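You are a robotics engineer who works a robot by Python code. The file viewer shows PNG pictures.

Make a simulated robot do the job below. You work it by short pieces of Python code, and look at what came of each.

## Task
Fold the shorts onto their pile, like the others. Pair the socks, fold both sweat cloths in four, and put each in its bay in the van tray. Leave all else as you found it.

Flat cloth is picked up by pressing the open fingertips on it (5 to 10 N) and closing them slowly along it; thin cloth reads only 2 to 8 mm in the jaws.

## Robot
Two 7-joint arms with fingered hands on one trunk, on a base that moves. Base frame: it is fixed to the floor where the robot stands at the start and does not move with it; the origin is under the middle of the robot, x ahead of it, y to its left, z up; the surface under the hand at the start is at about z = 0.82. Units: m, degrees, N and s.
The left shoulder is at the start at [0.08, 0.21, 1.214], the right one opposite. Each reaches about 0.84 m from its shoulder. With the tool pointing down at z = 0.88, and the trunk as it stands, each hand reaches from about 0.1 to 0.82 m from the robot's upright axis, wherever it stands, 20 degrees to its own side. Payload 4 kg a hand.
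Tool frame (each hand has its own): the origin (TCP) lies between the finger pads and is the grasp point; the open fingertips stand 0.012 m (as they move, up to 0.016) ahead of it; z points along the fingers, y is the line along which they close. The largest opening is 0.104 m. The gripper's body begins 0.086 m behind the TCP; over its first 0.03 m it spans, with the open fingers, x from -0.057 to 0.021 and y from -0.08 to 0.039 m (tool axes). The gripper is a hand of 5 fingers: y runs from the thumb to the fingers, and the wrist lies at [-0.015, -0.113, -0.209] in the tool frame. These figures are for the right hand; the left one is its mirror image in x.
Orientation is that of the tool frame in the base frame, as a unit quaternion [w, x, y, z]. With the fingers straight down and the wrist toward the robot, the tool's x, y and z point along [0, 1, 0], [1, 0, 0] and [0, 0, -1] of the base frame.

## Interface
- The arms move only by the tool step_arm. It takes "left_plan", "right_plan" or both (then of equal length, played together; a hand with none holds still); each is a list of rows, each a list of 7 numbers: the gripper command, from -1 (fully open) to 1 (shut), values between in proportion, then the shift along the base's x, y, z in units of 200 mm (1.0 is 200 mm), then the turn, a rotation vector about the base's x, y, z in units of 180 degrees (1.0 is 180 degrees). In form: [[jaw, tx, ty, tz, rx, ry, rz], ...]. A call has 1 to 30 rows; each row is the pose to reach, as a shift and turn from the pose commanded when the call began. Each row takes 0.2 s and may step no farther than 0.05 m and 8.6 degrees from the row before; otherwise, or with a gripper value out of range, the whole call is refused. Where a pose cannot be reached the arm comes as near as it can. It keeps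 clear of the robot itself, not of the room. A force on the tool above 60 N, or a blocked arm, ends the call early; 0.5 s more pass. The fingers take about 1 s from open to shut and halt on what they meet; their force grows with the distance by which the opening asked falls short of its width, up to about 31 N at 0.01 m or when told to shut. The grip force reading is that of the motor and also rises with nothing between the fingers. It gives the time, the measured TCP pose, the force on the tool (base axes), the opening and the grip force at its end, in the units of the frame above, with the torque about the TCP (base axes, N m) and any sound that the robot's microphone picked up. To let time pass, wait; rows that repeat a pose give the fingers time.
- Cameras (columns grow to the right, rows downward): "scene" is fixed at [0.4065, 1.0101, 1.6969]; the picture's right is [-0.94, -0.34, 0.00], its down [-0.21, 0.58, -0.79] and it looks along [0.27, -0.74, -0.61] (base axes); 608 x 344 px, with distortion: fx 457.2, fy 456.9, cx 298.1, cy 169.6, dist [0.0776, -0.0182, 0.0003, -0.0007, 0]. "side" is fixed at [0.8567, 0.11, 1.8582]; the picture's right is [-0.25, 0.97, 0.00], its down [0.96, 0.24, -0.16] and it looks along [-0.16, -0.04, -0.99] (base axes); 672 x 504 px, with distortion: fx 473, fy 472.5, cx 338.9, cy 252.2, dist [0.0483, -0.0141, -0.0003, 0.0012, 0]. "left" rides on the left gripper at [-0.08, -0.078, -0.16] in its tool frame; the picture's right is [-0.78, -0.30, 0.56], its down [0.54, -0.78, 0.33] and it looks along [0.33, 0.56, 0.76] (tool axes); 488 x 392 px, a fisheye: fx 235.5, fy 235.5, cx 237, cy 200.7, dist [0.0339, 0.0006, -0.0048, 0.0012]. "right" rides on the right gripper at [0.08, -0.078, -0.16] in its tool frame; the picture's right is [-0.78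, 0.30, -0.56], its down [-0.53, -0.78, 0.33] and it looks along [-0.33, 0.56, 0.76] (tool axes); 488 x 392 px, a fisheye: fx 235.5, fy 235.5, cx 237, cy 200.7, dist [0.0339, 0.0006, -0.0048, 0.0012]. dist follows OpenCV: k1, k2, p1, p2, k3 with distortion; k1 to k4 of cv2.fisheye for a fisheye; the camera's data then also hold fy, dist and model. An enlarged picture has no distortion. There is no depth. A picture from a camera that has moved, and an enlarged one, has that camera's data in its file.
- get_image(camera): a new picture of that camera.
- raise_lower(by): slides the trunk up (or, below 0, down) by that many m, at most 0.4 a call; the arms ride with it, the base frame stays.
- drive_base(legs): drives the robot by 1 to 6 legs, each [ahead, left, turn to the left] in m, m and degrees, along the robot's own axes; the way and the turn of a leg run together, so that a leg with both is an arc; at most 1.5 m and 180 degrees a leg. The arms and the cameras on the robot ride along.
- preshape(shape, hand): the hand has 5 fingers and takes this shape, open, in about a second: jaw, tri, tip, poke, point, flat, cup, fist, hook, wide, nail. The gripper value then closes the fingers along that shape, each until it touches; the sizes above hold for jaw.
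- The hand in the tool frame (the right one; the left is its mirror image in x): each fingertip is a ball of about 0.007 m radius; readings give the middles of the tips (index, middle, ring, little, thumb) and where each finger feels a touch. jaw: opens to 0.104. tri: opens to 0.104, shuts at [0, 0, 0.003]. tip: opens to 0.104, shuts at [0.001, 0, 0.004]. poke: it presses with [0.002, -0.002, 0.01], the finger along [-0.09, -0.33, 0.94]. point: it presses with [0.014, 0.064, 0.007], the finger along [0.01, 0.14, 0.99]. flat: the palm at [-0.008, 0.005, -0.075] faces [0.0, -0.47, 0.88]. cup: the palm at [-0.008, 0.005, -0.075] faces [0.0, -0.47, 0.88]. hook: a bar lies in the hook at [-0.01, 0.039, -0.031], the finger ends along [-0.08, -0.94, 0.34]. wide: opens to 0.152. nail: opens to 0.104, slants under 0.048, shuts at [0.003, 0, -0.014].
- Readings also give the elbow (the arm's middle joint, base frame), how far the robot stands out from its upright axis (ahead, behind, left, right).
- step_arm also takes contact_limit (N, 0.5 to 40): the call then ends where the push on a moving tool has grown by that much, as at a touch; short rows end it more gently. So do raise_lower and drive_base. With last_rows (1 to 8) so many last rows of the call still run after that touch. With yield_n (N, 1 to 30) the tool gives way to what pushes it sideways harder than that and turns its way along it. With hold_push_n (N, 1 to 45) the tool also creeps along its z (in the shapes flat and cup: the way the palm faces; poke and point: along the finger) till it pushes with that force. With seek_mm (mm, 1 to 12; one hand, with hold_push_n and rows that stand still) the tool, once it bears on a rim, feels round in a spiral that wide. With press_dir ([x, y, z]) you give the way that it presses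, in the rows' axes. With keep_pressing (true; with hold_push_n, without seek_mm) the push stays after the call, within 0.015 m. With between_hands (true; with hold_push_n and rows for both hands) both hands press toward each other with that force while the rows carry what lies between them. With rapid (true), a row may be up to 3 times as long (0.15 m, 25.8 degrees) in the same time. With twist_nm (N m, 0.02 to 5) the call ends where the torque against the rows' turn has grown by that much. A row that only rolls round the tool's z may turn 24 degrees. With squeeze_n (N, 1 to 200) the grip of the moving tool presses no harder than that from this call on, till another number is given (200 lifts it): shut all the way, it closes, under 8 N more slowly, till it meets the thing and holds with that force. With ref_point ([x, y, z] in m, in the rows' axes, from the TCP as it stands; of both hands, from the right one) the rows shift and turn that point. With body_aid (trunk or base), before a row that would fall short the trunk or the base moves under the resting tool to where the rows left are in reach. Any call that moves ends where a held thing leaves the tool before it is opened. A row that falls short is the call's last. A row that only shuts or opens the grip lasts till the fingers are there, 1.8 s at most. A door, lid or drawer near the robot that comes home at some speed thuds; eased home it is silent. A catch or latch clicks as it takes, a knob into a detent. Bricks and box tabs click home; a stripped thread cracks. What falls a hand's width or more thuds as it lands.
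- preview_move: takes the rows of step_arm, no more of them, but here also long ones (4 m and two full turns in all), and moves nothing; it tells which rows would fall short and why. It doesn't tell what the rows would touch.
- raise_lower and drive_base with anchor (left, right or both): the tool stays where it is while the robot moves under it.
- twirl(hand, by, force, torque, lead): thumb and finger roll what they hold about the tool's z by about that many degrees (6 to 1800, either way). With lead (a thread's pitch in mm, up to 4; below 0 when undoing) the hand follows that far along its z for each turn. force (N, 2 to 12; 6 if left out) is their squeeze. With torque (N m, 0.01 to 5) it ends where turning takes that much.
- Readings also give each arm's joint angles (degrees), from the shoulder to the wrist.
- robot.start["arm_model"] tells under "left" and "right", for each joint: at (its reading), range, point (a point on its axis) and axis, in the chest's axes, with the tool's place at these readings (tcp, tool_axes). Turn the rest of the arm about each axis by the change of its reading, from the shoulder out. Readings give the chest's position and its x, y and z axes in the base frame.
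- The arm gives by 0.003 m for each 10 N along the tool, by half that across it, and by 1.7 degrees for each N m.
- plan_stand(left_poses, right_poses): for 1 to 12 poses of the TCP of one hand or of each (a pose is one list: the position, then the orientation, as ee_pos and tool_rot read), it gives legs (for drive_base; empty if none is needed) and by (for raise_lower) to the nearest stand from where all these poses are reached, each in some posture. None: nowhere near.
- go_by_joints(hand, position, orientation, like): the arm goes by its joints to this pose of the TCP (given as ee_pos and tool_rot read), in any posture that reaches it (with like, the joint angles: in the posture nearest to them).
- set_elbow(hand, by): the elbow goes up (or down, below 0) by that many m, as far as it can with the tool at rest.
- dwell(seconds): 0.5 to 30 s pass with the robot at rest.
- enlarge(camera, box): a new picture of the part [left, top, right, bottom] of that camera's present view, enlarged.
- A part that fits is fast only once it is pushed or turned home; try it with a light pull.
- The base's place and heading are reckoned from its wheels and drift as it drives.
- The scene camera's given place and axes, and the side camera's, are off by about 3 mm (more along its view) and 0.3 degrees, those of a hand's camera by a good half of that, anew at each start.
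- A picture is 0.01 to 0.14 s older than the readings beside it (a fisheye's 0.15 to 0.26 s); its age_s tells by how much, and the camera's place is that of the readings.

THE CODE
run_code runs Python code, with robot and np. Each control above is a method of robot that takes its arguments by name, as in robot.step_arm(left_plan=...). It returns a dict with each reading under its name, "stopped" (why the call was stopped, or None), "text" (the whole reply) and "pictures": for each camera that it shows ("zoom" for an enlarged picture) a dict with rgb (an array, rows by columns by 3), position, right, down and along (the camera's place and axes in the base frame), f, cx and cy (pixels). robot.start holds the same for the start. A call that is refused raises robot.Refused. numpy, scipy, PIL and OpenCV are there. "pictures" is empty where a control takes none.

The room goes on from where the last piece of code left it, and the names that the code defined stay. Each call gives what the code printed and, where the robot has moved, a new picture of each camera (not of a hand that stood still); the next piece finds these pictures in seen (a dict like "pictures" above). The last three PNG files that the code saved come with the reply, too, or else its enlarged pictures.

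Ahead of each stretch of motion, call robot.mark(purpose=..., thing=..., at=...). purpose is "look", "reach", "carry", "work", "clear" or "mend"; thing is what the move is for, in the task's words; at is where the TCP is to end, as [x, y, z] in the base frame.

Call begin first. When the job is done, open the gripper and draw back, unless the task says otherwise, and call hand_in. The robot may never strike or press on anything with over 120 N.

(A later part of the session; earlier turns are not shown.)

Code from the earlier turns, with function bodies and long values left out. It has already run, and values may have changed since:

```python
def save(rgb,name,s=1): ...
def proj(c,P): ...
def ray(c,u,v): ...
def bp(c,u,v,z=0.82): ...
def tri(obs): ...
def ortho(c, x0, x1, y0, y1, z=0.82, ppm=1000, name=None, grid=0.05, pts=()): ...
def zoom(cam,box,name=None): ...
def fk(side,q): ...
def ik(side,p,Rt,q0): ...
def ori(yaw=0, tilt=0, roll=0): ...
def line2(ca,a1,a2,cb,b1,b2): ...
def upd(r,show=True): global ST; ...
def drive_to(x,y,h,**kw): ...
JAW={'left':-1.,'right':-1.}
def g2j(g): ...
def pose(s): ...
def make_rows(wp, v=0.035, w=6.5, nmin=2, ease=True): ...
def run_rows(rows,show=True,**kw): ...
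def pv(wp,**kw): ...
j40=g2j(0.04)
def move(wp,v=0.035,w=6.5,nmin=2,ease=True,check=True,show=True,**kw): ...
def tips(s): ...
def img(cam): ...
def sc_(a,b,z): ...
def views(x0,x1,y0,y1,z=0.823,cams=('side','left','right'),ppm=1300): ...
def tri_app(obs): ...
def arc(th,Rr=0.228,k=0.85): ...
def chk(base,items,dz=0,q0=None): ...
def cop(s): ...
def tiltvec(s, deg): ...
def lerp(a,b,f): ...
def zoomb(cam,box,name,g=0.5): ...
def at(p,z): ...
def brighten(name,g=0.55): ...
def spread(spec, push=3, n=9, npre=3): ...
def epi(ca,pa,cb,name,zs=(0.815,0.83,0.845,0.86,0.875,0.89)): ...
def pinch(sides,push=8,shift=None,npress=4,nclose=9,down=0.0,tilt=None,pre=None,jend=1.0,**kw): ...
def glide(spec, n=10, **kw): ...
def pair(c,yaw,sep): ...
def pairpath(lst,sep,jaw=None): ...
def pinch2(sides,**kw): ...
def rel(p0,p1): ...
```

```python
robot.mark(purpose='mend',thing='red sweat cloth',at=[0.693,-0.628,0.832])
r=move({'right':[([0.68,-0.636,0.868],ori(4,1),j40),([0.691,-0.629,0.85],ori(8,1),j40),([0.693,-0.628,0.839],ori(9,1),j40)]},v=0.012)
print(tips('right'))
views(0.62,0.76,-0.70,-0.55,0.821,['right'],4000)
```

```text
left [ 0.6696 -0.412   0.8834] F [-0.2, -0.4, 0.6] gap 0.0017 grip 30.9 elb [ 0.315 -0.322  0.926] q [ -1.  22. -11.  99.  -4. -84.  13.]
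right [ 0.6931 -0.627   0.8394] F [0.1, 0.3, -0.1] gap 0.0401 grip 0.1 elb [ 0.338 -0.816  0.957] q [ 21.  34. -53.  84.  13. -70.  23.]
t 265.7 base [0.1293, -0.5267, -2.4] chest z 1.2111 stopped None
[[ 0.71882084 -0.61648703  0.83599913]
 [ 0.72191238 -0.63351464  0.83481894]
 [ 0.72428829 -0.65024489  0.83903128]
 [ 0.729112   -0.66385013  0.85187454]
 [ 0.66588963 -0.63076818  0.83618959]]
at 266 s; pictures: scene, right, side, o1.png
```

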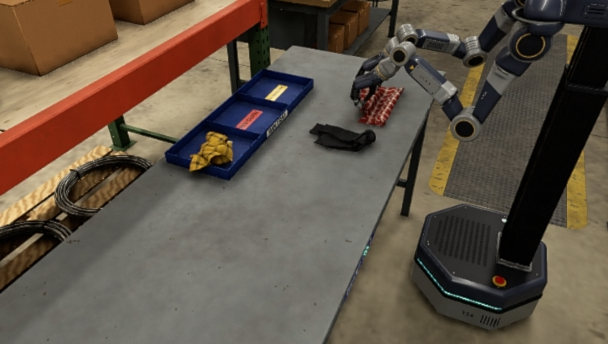

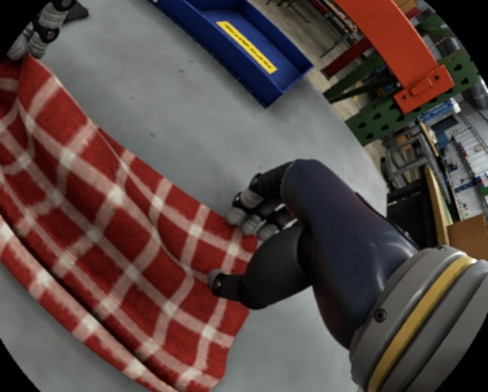

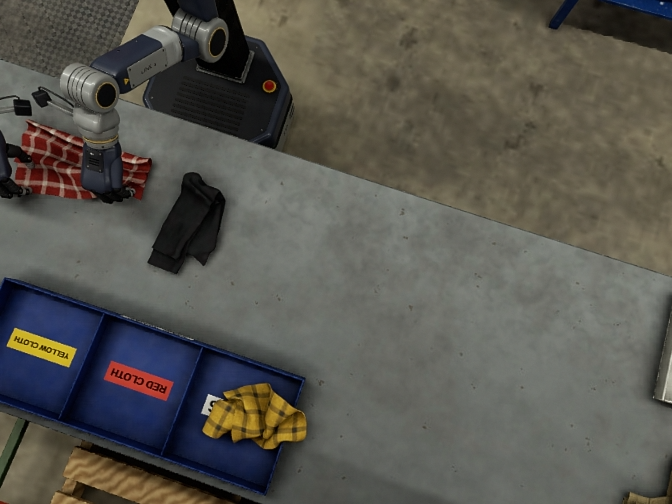

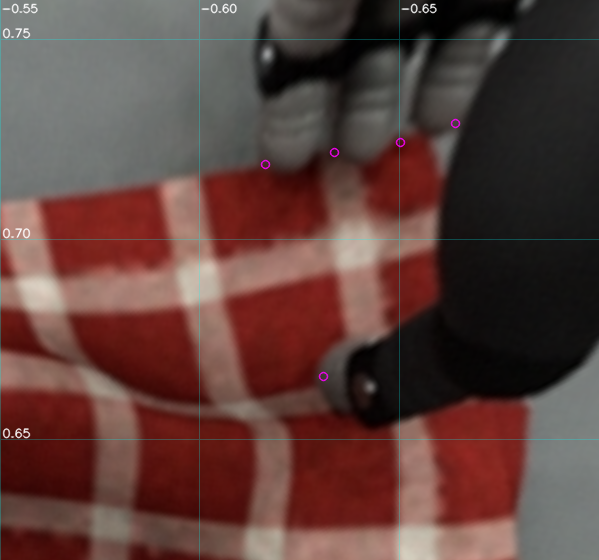

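```python
r=pinch2(['right'],push=8,down=0.003,npress=4,nclose=8,pre={'right':[-0.001,-0.002,0]})
print(tips('right'))
zoom('right',[170,170,310,330],'b.png')
```

```text
left [ 0.6692 -0.4118  0.8838] F [-0.1, -0.2, -0.1] gap 0.0017 grip 30.8 elb [ 0.315 -0.322  0.926] q [ -1.  22. -11.  99.  -4. -84.  13.]
right [ 0.6943 -0.6288  0.8324] F [-0.1, 0.2, 5.8] gap 0.0002 grip 0.1 elb [ 0.333 -0.817  0.954] q [ 21.  33. -52.  84.  12. -68.  23.]
t 270.9 base [0.1292, -0.5267, -2.4] chest z 1.2102 stopped stopped in row 13 (right hand): the held thing left the tool; the commanded pose is now the measured one
left [ 0.6693 -0.4119  0.8836] F [-0.1, 0.9, 0.2] gap 0.0017 grip 30.5 elb [ 0.315 -0.322  0.926] q [ -1.  22. -11.  99.  -4. -84.  13.]
right [ 0.6954 -0.6291  0.8308] F [1.5, -0.2, 9.6] gap 0.0002 grip 30.9 elb [ 0.334 -0.816  0.952] q [ 21.  32. -52.  83.  12. -67.  23.]
t 272.8 base [0.1293, -0.5268, -2.4] chest z 1.2103 stopped None
[[ 0.69487147 -0.62209208  0.82842942]
 [ 0.69816256 -0.63979541  0.82820454]
 [ 0.69937767 -0.65570473  0.83063706]
 [ 0.70323037 -0.67162857  0.84404333]
 [ 0.70462391 -0.62887086  0.8328462 ]]
at 273 s; pictures: scene, right, side, b.png
```

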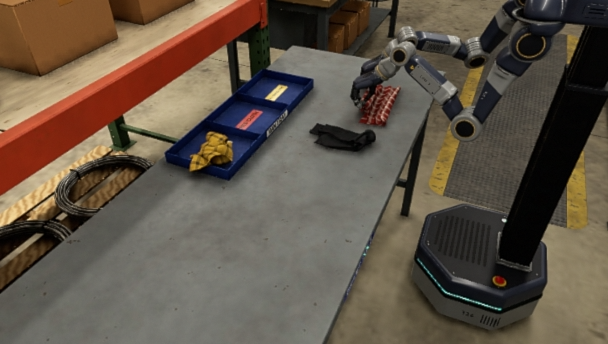

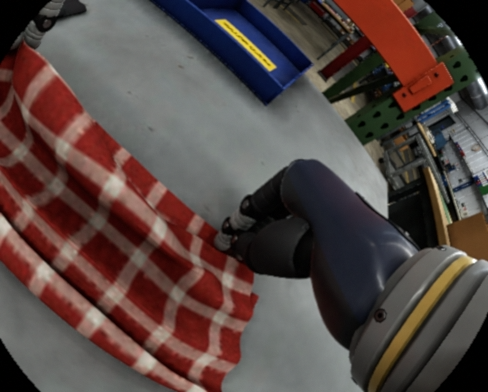

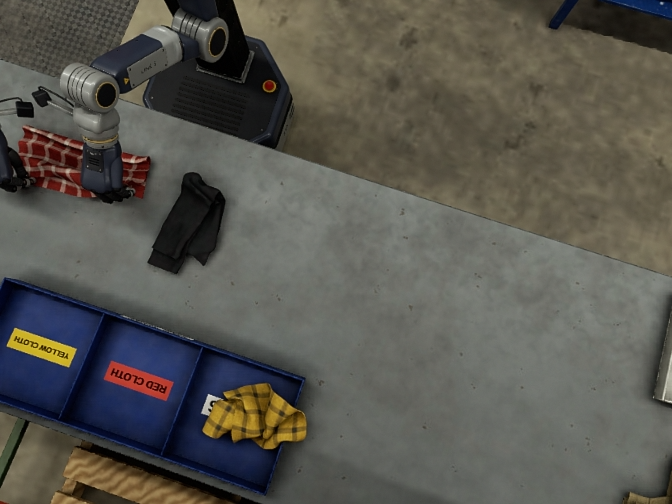

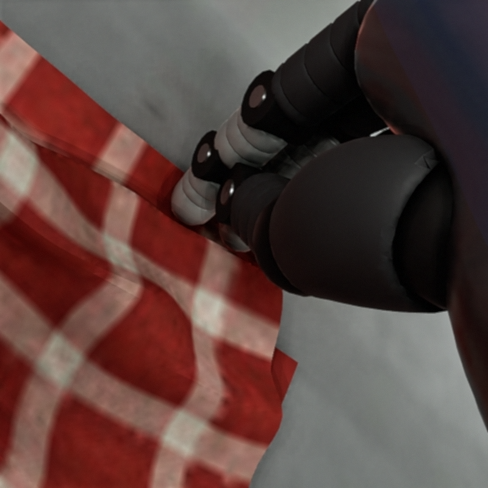

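```python
robot.mark(purpose='work',thing='red sweat cloth',at=[0.68,-0.638,0.87])
r=move({'right':[([0.692,-0.631,0.848],ori(6,1),None),([0.682,-0.637,0.868],ori(2,1),None)]},v=0.008)
print(tips('right'))
zoom('right',[150,150,310,330],'b.png')
```

```text
left [ 0.6696 -0.412   0.8835] F [-0.2, -0.1, 0.5] gap 0.0017 grip 30.9 elb [ 0.315 -0.322  0.926] q [ -1.  22. -11.  99.  -4. -84.  13.]
right [ 0.6805 -0.637   0.8635] F [0.1, 0.1, -0.3] gap 0.0002 grip 31.1 elb [ 0.335 -0.815  0.954] q [ 20.  33. -51.  90.   8. -77.  29.]
t 274.7 base [0.1293, -0.5267, -2.4] chest z 1.2111 stopped None
[[ 0.68347881 -0.62948048  0.85934988]
 [ 0.68320087 -0.64960593  0.8607133 ]
 [ 0.68639998 -0.66420186  0.86383013]
 [ 0.68729877 -0.6791931   0.87581782]
 [ 0.68929609 -0.6374795   0.86571109]]
at 275 s; pictures: scene, right, side, b.png
```

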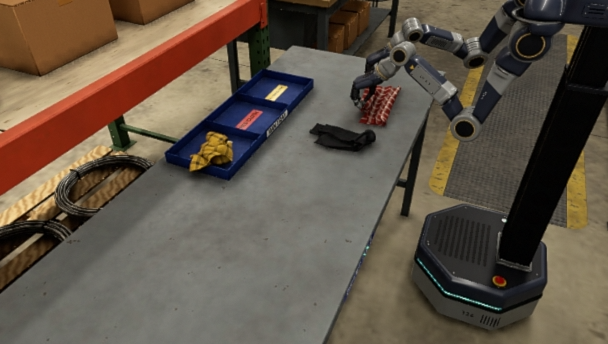

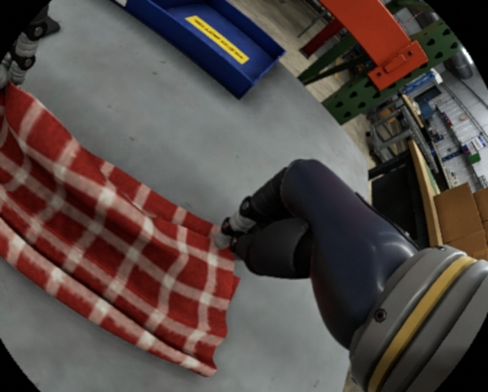

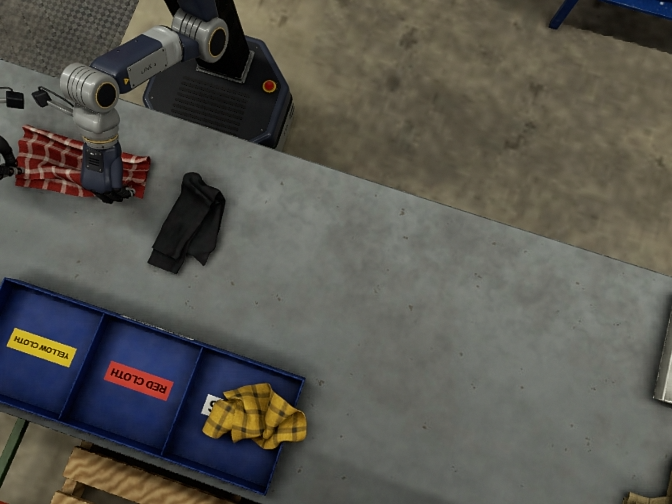

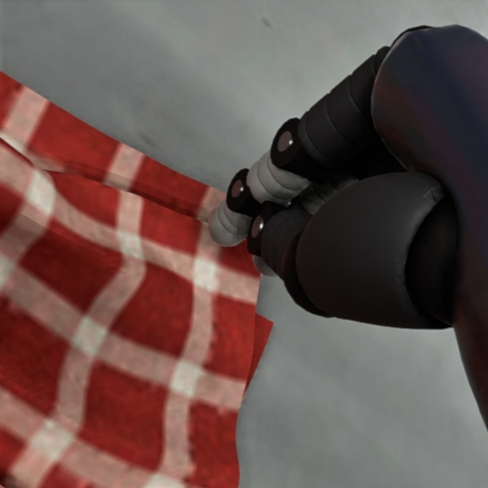

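```python
views(0.54,0.76,-0.74,-0.50,0.822,['side','right'],3300)
zoom('scene',[335,70,405,135],'c.png')
```

```text
at 278 s; pictures: o1.png, o2.png, c.png
```

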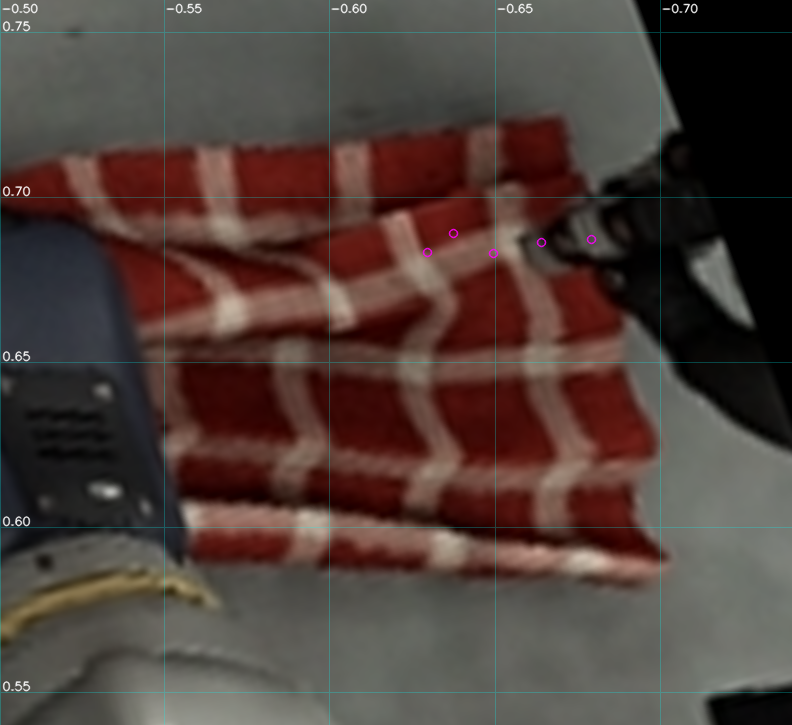

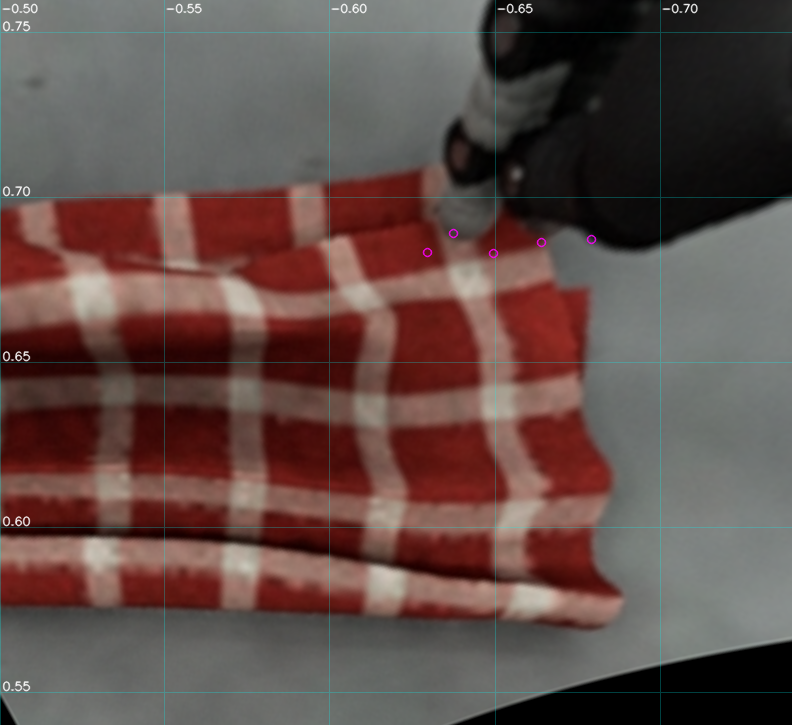

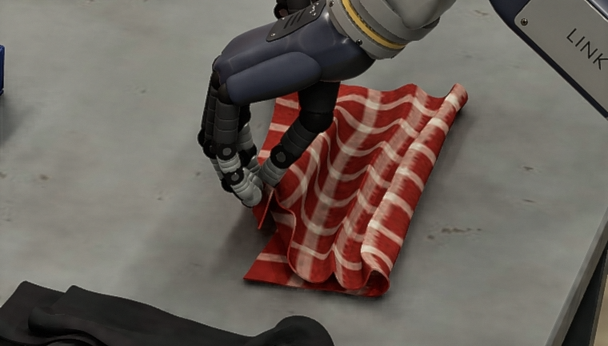

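```python
robot.mark(purpose='mend',thing='red sweat cloth',at=[0.712,-0.63,0.835])
r=move({'right':[([0.679,-0.634,0.862],ori(4,-5),j40),([0.679,-0.632,0.844],ori(5,-9),j40)]},v=0.008)
print(tips('right'))
l=[[j40,0,0,-0.002/0.2,0,0,0],[j40,0,0,-0.004/0.2,0,0,0],[j40,0,0,-0.004/0.2,0,0,0],[j40,0,0,-0.004/0.2,0,0,0]]+[[j40,0.036*(i+1)/6/0.2,0,-0.004/0.2,0,0,0] for i in range(6)]
r=run_rows({'right_plan':[[float(x) for x in q] for q in l]},hold_push_n=4)
print(tips('right'))
views(0.56,0.78,-0.74,-0.50,0.822,['side','right'],3300)
```

```text
left [ 0.6696 -0.4119  0.8834] F [-0.4, 0.0, 0.2] gap 0.0017 grip 30.9 elb [ 0.315 -0.322  0.926] q [ -1.  22. -11.  99.  -4. -84.  13.]
right [ 0.6774 -0.6319  0.8437] F [0.4, 0.2, 0.2] gap 0.0394 grip 0.1 elb [ 0.364 -0.81   0.968] q [ 16.  38. -48.  81.  16. -82.  26.]
t 279.4 base [0.1293, -0.5267, -2.4] chest z 1.2111 stopped None
[[ 0.70287848 -0.6234831   0.83601868]
 [ 0.70465118 -0.6409963   0.83572689]
 [ 0.7065147  -0.65788735  0.83946185]
 [ 0.71111566 -0.67160573  0.85111077]
 [ 0.64923919 -0.63474631  0.84533619]]
left [ 0.6692 -0.4118  0.8837] F [-0.5, -0.4, -0.2] gap 0.0017 grip 31.5 elb [ 0.315 -0.322  0.926] q [ -1.  22. -11.  99.  -4. -84.  13.]
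right [ 0.7141 -0.6323  0.8356] F [-1.8, 0.4, 8.1] gap 0.0394 grip 0.1 elb [ 0.389 -0.803  0.983] q [ 12.  43. -46.  71.  18. -76.  25.]
t 281.9 base [0.1293, -0.5267, -2.4] chest z 1.2117 stopped None
[[ 0.73890083 -0.62464739  0.82758151]
 [ 0.74139591 -0.64139361  0.82777828]
 [ 0.74323886 -0.65828552  0.83151956]
 [ 0.74777453 -0.67200661  0.84319086]
 [ 0.6859305  -0.63514748  0.83707687]]
at 282 s; pictures: scene, right, side, o1.png, o2.png
```

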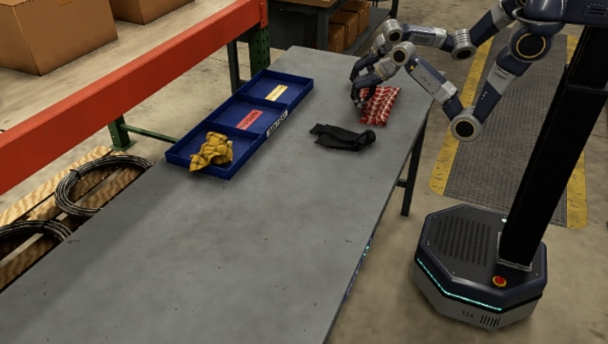

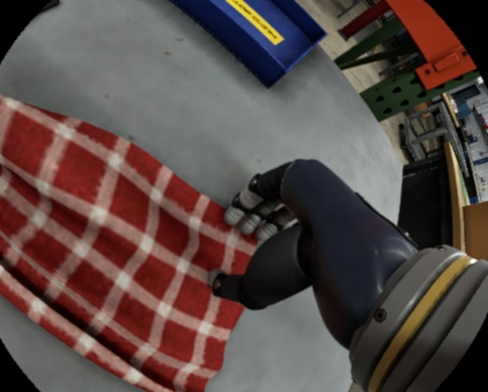

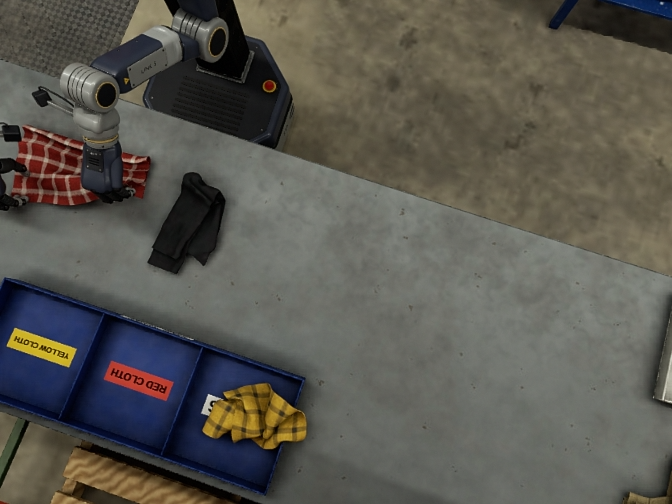

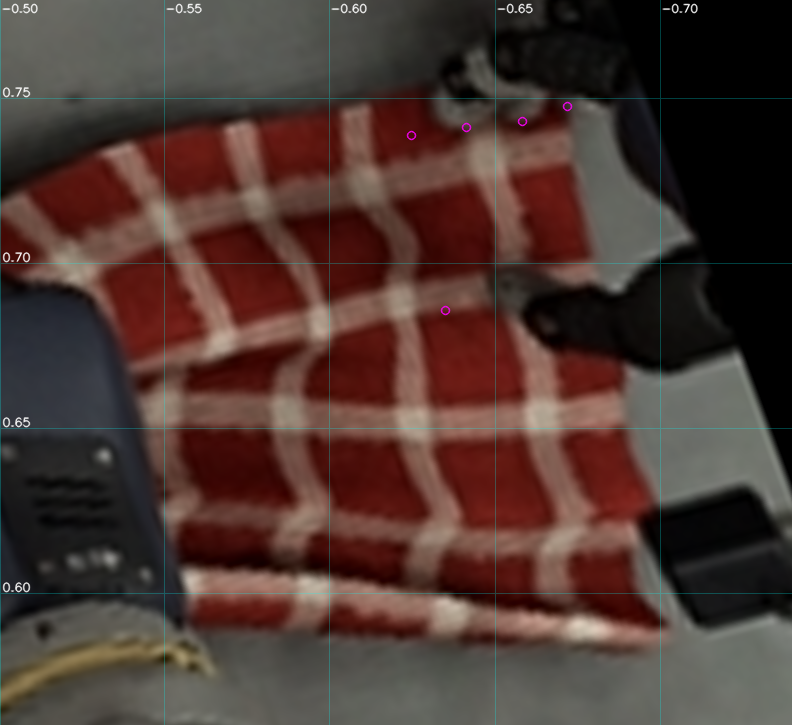

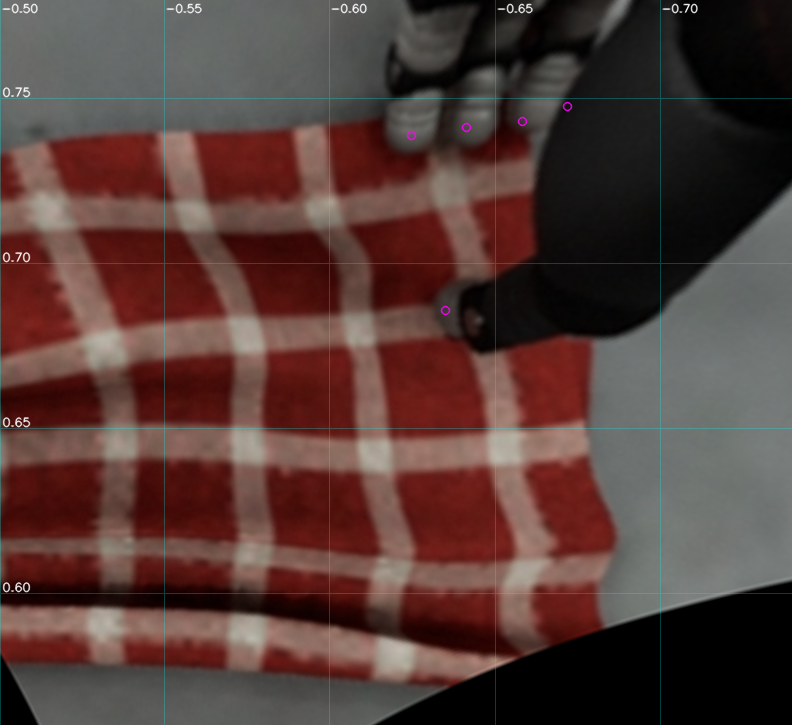

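```python
tv=tiltvec('right',9.5)
l=[[j40,0,0,-0.002/0.2,*(tv*0.5)],[j40,0,0,-0.004/0.2,*tv],[j40,0,0,-0.004/0.2,*tv],[j40,0,0,-0.004/0.2,*tv]]
n=8
for i in range(n):
    f=(i+1)/n;l.append([j40+(0.98-j40)*f,-0.008*f/0.2,0,-0.004/0.2,*tv])
l.append(list(l[-1]))
robot.mark(purpose='mend',thing='red sweat cloth',at=[0.706,-0.632,0.832])
r=run_rows({'right_plan':[[float(x) for x in q] for q in l]},hold_push_n=8)
print(tips('right'))
zoom('right',[170,170,310,330],'b.png')
```

```text
left [ 0.6696 -0.412   0.8835] F [-0.3, 0.6, -0.3] gap 0.0017 grip 30.6 elb [ 0.315 -0.322  0.926] q [ -1.  22. -11.  99.  -4. -84.  13.]
right [ 0.7083 -0.6319  0.8314] F [0.7, -0.8, 3.8] gap 0.0079 grip 22.2 elb [ 0.348 -0.809  0.961] q [ 17.  34. -49.  80.  10. -68.  26.]
t 285.5 base [0.1292, -0.5267, -2.4] chest z 1.2119 stopped stopped in row 11 (right hand): the held thing left the tool; the commanded pose is now the measured one
[[ 0.71866205 -0.6248476   0.82837483]
 [ 0.7189477  -0.64249153  0.82744199]
 [ 0.72140957 -0.65843881  0.83174704]
 [ 0.72434596 -0.67414782  0.84286076]
 [ 0.70115846 -0.63263751  0.82998776]]
at 286 s; pictures: scene, right, side, b.png
```

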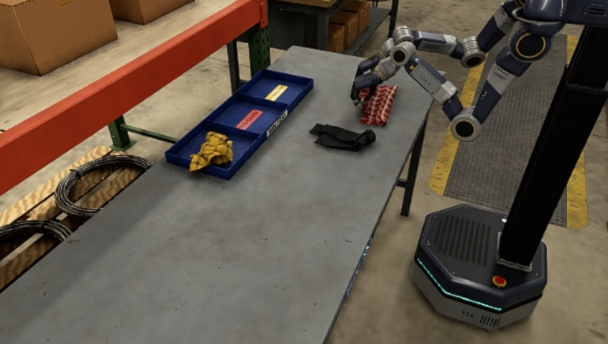

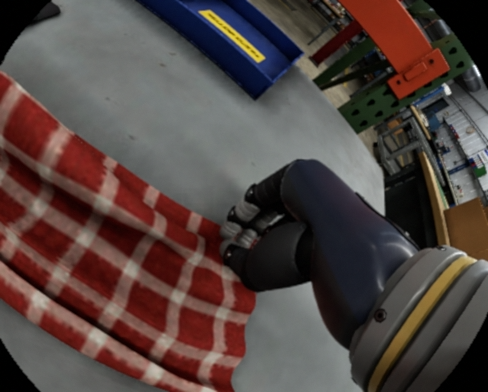

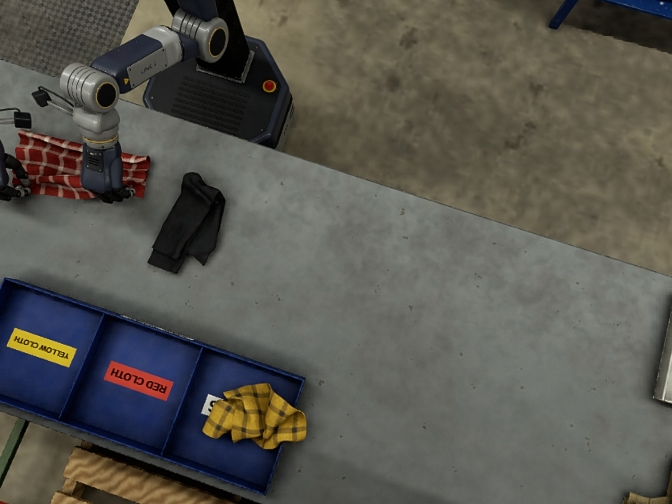

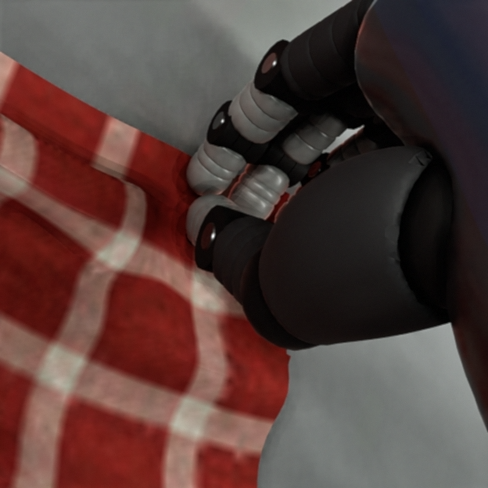

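```python
JAW['right']=0.96
robot.mark(purpose='work',thing='red sweat cloth',at=[0.69,-0.637,0.865])
r=move({'right':[([0.706,-0.632,0.845],ori(4,1),None),([0.692,-0.637,0.866],ori(2,1),None)]},v=0.008)
print(tips('right'))
zoom('right',[150,150,310,330],'b.png')
```

```text
left [ 0.6695 -0.4119  0.8838] F [-0.2, -0.2, -0.1] gap 0.0017 grip 31.5 elb [ 0.315 -0.322  0.926] q [ -1.  22. -11.  99.  -4. -84.  13.]
right [ 0.7066 -0.63    0.8331] F [0.2, 0.5, 2.4] gap 0.001 grip 16.8 elb [ 0.345 -0.807  0.96 ] q [ 17.  34. -48.  80.   9. -69.  26.]
t 286.4 base [0.1293, -0.5267, -2.4] chest z 1.212 stopped stopped in row 3 (right hand): the held thing left the tool; the commanded pose is now the measured one
[[ 0.71513627 -0.62366777  0.82907446]
 [ 0.71552447 -0.64029332  0.82897187]
 [ 0.71648042 -0.65807428  0.8324738 ]
 [ 0.71925972 -0.67218724  0.84509282]
 [ 0.70137774 -0.62973518  0.83095574]]
at 286 s; pictures: scene, right, side, b.png
```

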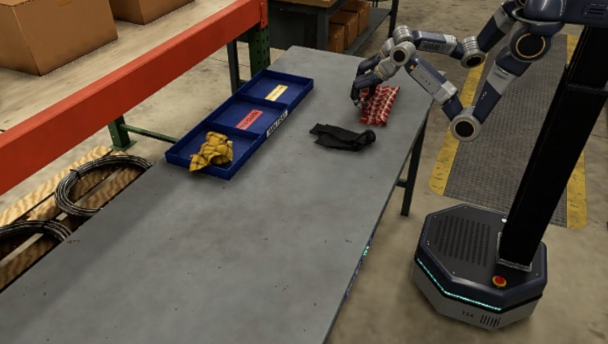

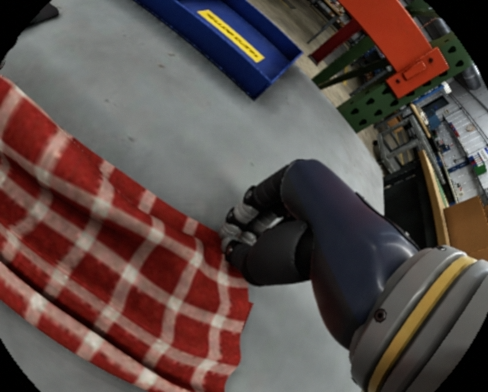

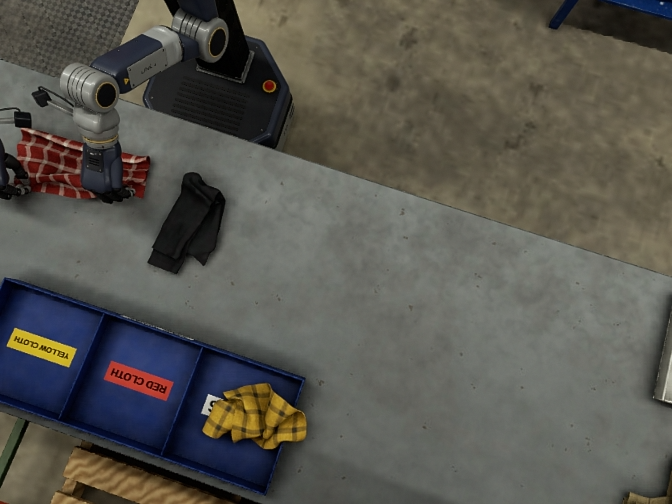

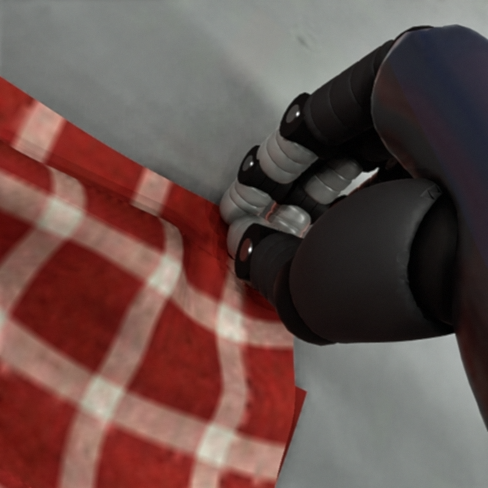

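```python
JAW['right']=0.98
r=move({'right':[([0.703,-0.632,0.845],ori(4,1),None),([0.696,-0.635,0.86],ori(3,1),None)]},v=0.008)
print(tips('right'))
zoom('right',[150,150,310,330],'b.png')
```

```text
left [ 0.6696 -0.412   0.8835] F [0.8, -0.4, -1.1] gap 0.0017 grip 31.4 elb [ 0.315 -0.322  0.926] q [ -1.  22. -11.  99.  -4. -84.  13.]
right [ 0.6967 -0.6373  0.8608] F [0.4, 0.1, -0.3] gap 0.0002 grip 31.1 elb [ 0.344 -0.808  0.955] q [ 18.  34. -48.  86.   9. -74.  27.]
t 288.4 base [0.1293, -0.5267, -2.4] chest z 1.2119 stopped None
[[ 0.70592174 -0.63105676  0.856859  ]
 [ 0.70176851 -0.64962816  0.85817956]
 [ 0.70199489 -0.664839    0.86147639]
 [ 0.70464768 -0.679304    0.8727159 ]
 [ 0.70210626 -0.63758644  0.86199177]]
at 288 s; pictures: scene, right, side, b.png
```

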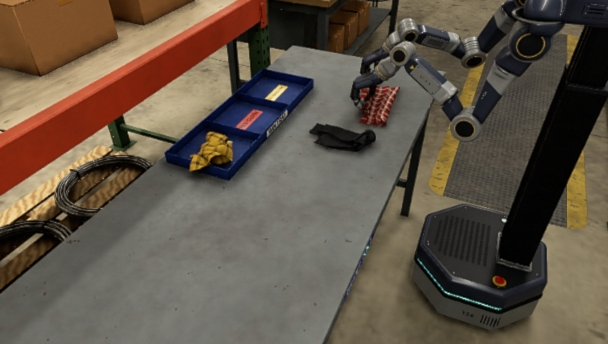

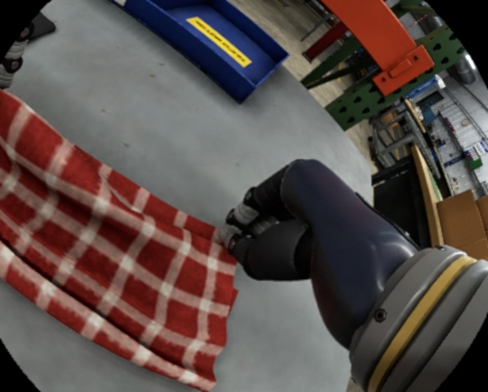

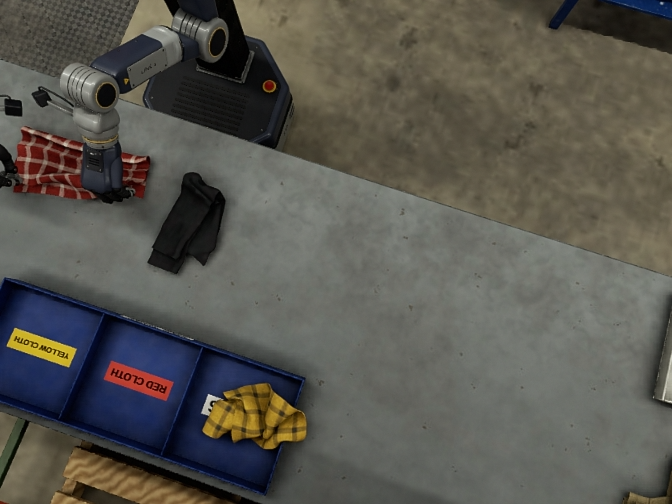

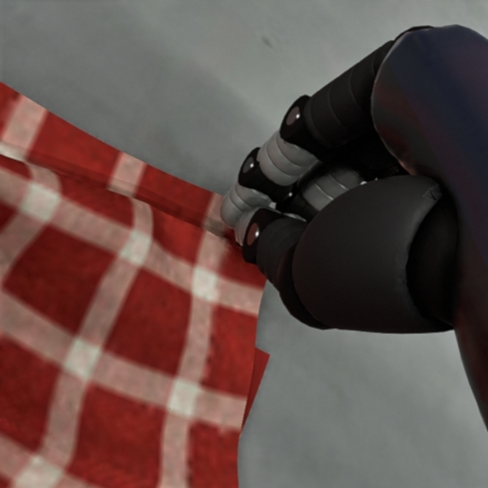

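```python
views(0.58,0.78,-0.72,-0.52,0.821,['side','right'],3600)
zoom('left',[200,190,300,290],'a.png')
```

```text
at 288 s; pictures: o1.png, o2.png, a.png
```

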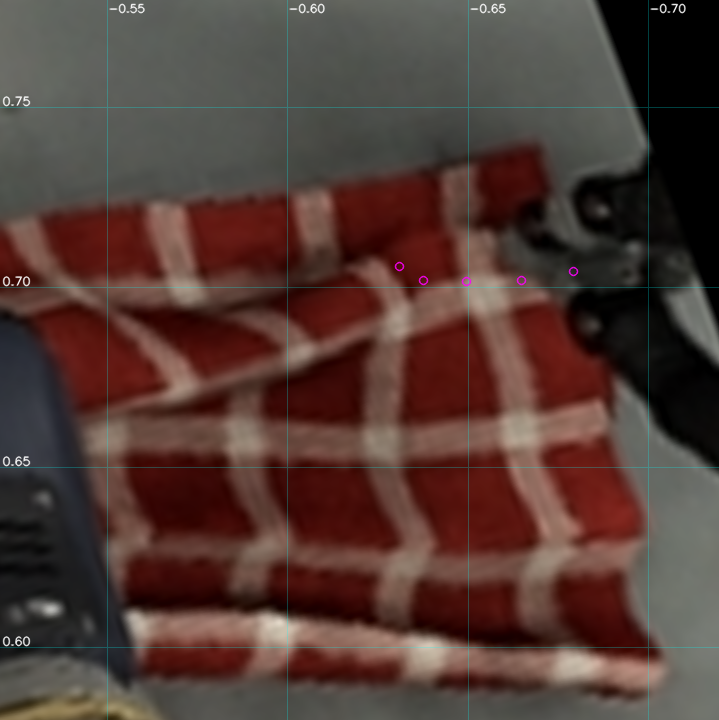

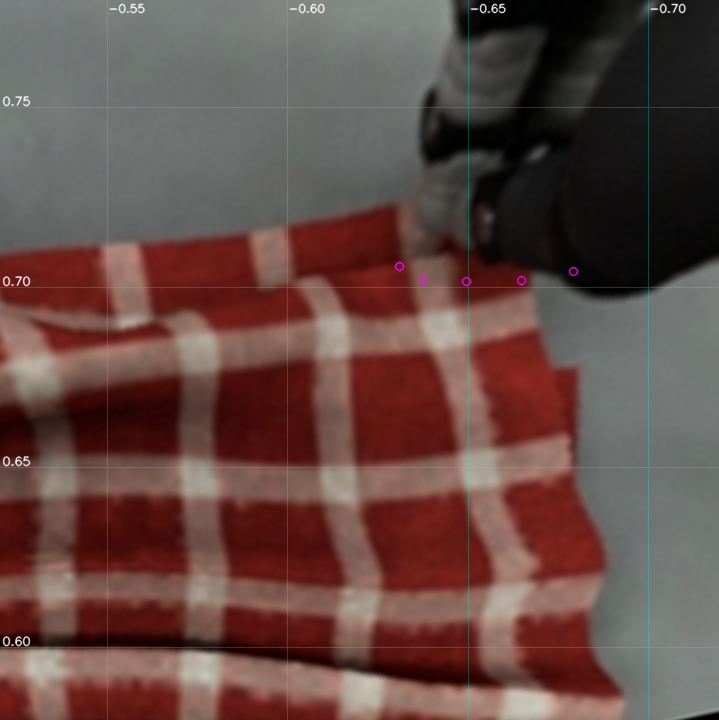

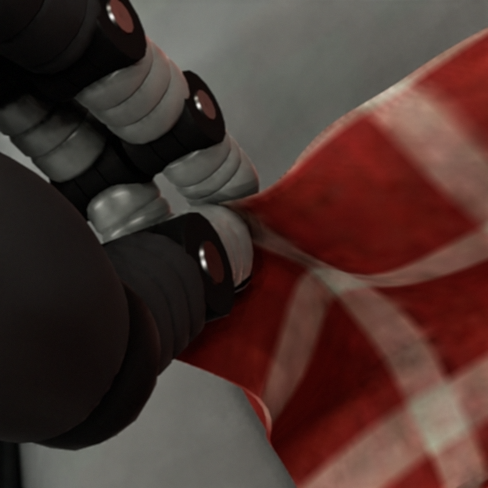

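```python
j26=g2j(0.026)
robot.mark(purpose='mend',thing='red sweat cloth',at=[0.734,-0.632,0.832])
r=move({'right':[([0.70,-0.634,0.857],ori(6,-5),j26),([0.7015,-0.632,0.842],ori(8,-9),j26)]},v=0.006,nmin=3)
print(tips('right'))
l=[[j26,0,0,-0.002/0.2,0,0,0],[j26,0,0,-0.004/0.2,0,0,0],[j26,0,0,-0.004/0.2,0,0,0],[j26,0,0,-0.004/0.2,0,0,0]]+[[j26,0.038*(i+1)/6/0.2,0,-0.004/0.2,0,0,0] for i in range(6)]
tv=tiltvec('right',11.5)
l+=[[j26,0.038/0.2,0,-0.006/0.2,*(tv*0.5)],[j26,0.038/0.2,0,-0.007/0.2,*tv],[j26,0.038/0.2,0,-0.007/0.2,*tv]]
r=run_rows({'right_plan':[[float(x) for x in q] for q in l]},hold_push_n=5)
print(tips('right'),r['right_moment'],r['right_mean force'])
views(0.62,0.80,-0.72,-0.54,0.821,['right'],4000)
zoom('right',[170,170,310,330],'b.png')
```

```text
left [ 0.6695 -0.4119  0.8835] F [-0.6, 0.0, 1.1] gap 0.0017 grip 31.0 elb [ 0.315 -0.322  0.926] q [ -1.  22. -11.  99.  -4. -84.  13.]
right [ 0.7016 -0.6306  0.8402] F [0.2, 0.8, -1.1] gap 0.0258 grip 0.0 elb [ 0.376 -0.806  0.977] q [ 14.  41. -46.  75.  19. -78.  22.]
t 290.1 base [0.1293, -0.5267, -2.4] chest z 1.2119 stopped None
[[ 0.72020617 -0.62206806  0.83324395]
 [ 0.72201436 -0.63887714  0.83378729]
 [ 0.72595342 -0.65601353  0.8372482 ]
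 [ 0.73213925 -0.66953539  0.84839202]
 [ 0.68078545 -0.63326085  0.84060521]]
left [ 0.6695 -0.4117  0.8836] F [-1.1, 0.0, -0.5] gap 0.0017 grip 30.8 elb [ 0.315 -0.322  0.926] q [ -1.  22. -11.  99.  -4. -84.  13.]
right [ 0.7406 -0.6313  0.8338] F [-1.3, 0.5, 5.8] gap 0.0264 grip 0.0 elb [ 0.363 -0.8    0.965] q [ 14.  38. -46.  73.  12. -63.  22.]
t 293.2 base [0.1293, -0.5267, -2.4] chest z 1.212 stopped None
Traceback (most recent call last):
  File "code125", line 9, in <module>
    print(tips('right'),r['right_moment'],r['right_mean force'])
                                          ~^^^^^^^^^^^^^^^^^^^^
KeyError: 'right_mean force'
at 293 s; pictures: scene, right, side
```

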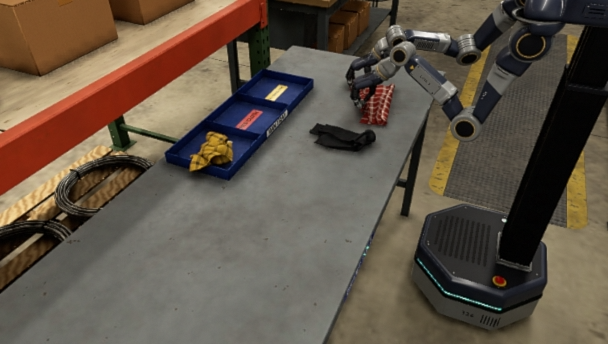

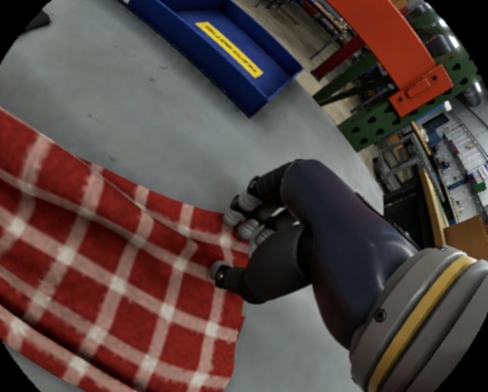

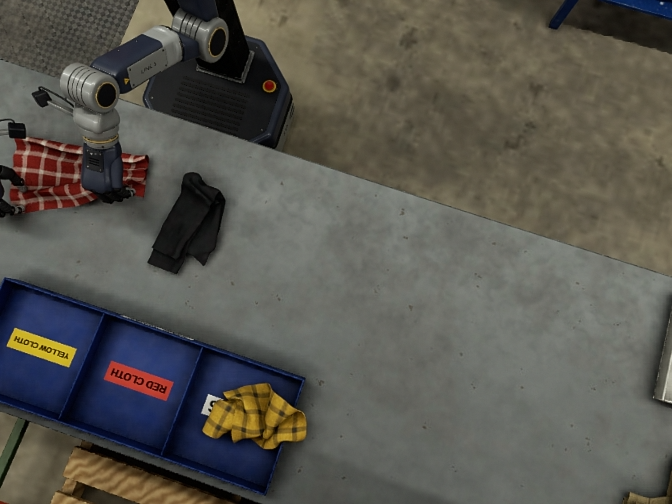

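```python
print(tips('right'),r['right_moment'])
views(0.58,0.80,-0.72,-0.50,0.821,['side','right'],3500)
zoom('right',[170,170,310,330],'b.png')
```

```text
[[ 0.76077072 -0.62250264  0.83019468]
 [ 0.76298444 -0.6390503   0.83136693]
 [ 0.7652196  -0.65659282  0.83514106]
 [ 0.76920347 -0.67032784  0.84700563]
 [ 0.72012108 -0.63401509  0.8300943 ]] [-0.03, 0.15, -0.01]
at 293 s; pictures: o1.png, o2.png, b.png
```

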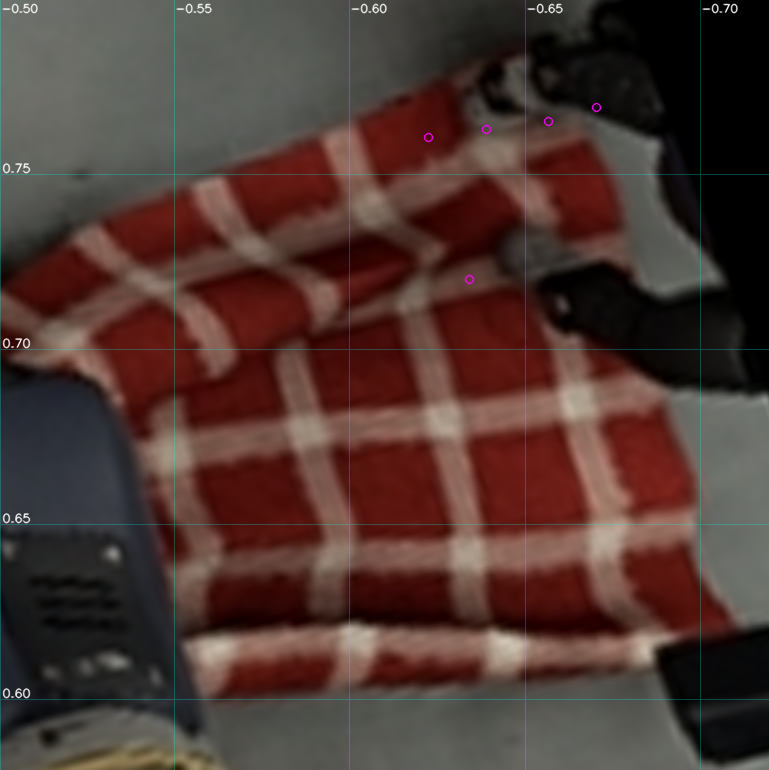

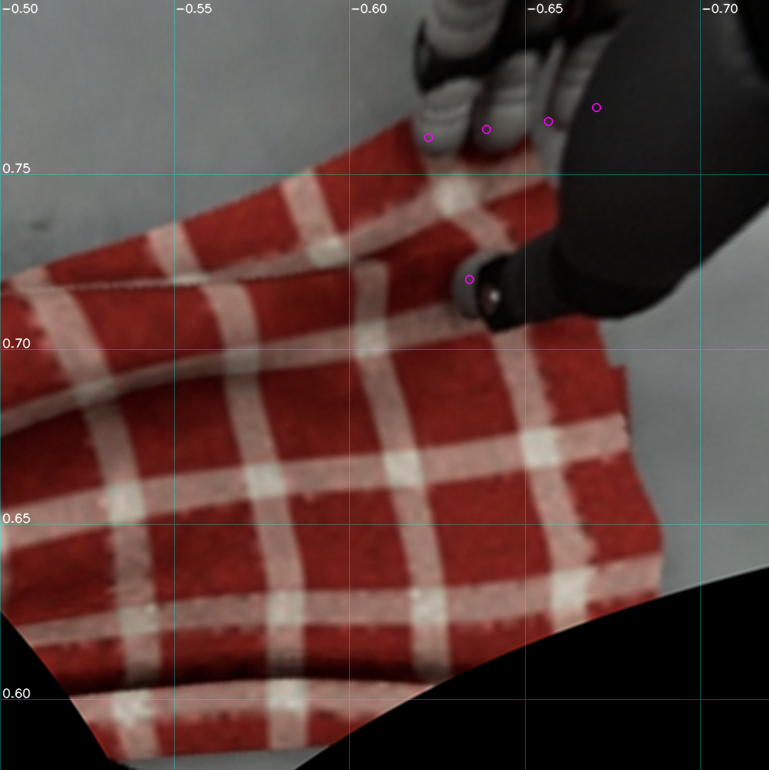

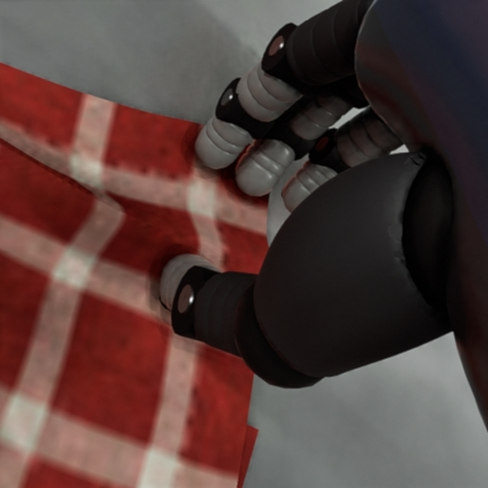

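```python
p0=pose('right')[0]
robot.mark(purpose='mend',thing='red sweat cloth',at=[0.751,-0.627,0.832])
r=move({'right':[(p0+[0.002,0,0.009],ori(11,2),j26),([0.752,-0.627,0.843],ori(20,1),j26),([0.752,-0.627,0.838],ori(21,1),j26)]},v=0.005,nmin=3)
print(tips('right'))
views(0.68,0.80,-0.69,-0.55,0.821,['right'],5000)
zoom('right',[180,180,300,310],'b.png')
```

```text
left [ 0.6695 -0.412   0.8835] F [0.1, 0.4, -0.4] gap 0.0017 grip 31.6 elb [ 0.315 -0.322  0.926] q [ -1.  22. -11.  99.  -4. -84.  13.]
right [ 0.7504 -0.6266  0.8343] F [0.2, 0.2, -0.3] gap 0.0255 grip 0.0 elb [ 0.379 -0.813  0.978] q [ 15.  42. -45.  68.  26. -61.   4.]
t 295.2 base [0.1293, -0.5267, -2.4] chest z 1.2119 stopped None
[[ 0.7666955  -0.6144018   0.83054758]
 [ 0.77389112 -0.62910135  0.83130661]
 [ 0.78013065 -0.64565755  0.83504032]
 [ 0.78740964 -0.658055    0.84681358]
 [ 0.73098247 -0.63390267  0.83111868]]
at 295 s; pictures: scene, right, side, o1.png, b.png
```

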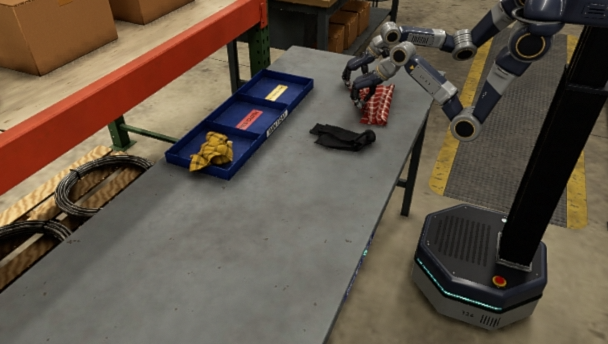

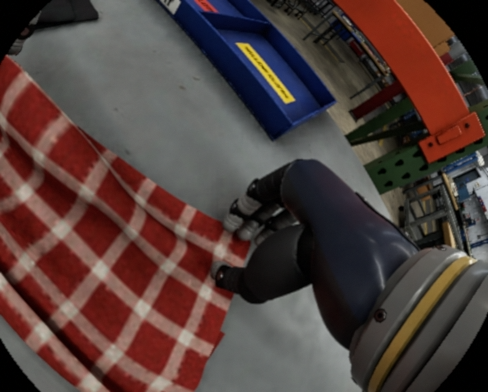

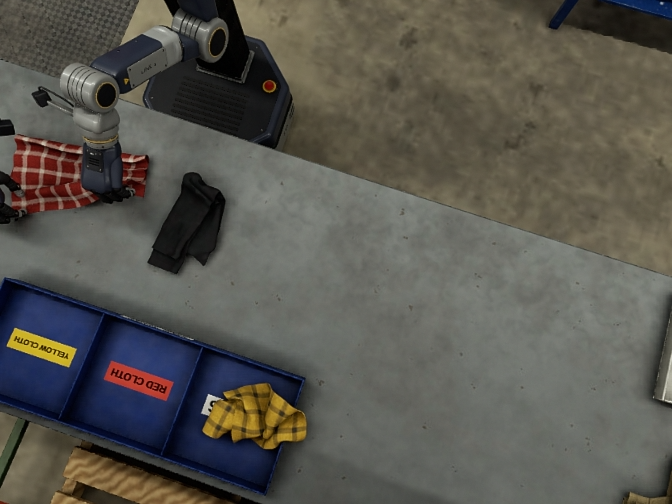

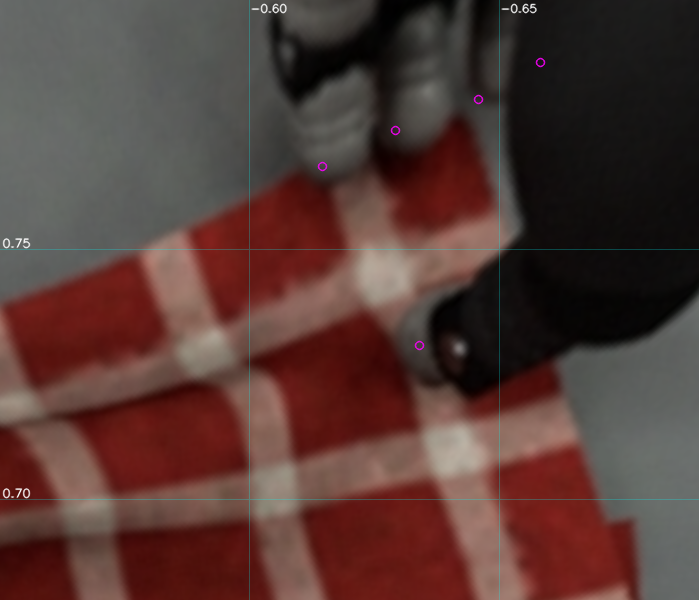

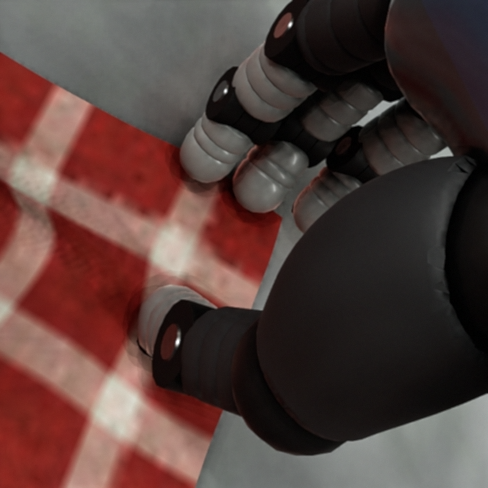

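```python
r=pinch(['right'],push=8,down=0.002,npress=3,nclose=5,jend=float(g2j(0.008)),squeeze_n=12)
print(tips('right'),r['right_moment'])
zoom('right',[180,180,300,310],'b.png')
```

```text
left [ 0.6692 -0.4118  0.8837] F [0.5, -0.7, -0.6] gap 0.0017 grip 31.0 elb [ 0.315 -0.322  0.926] q [ -1.  22. -11.  99.  -4. -84.  13.]
right [ 0.7527 -0.6266  0.8321] F [0.1, 1.8, 8.5] gap 0.0086 grip 5.0 elb [ 0.381 -0.812  0.979] q [ 15.  42. -45.  67.  26. -59.   3.]
t 298.6 base [0.1292, -0.5267, -2.4] chest z 1.2121 stopped None
[[ 0.75902196 -0.61721733  0.83016911]
 [ 0.76546549 -0.63370104  0.82913561]
 [ 0.76905494 -0.64978761  0.83253681]
 [ 0.77628311 -0.6642867   0.84445151]
 [ 0.74853813 -0.62797642  0.83127882]] [0.08, -0.06, 0.0]
at 299 s; pictures: scene, right, side, b.png
```

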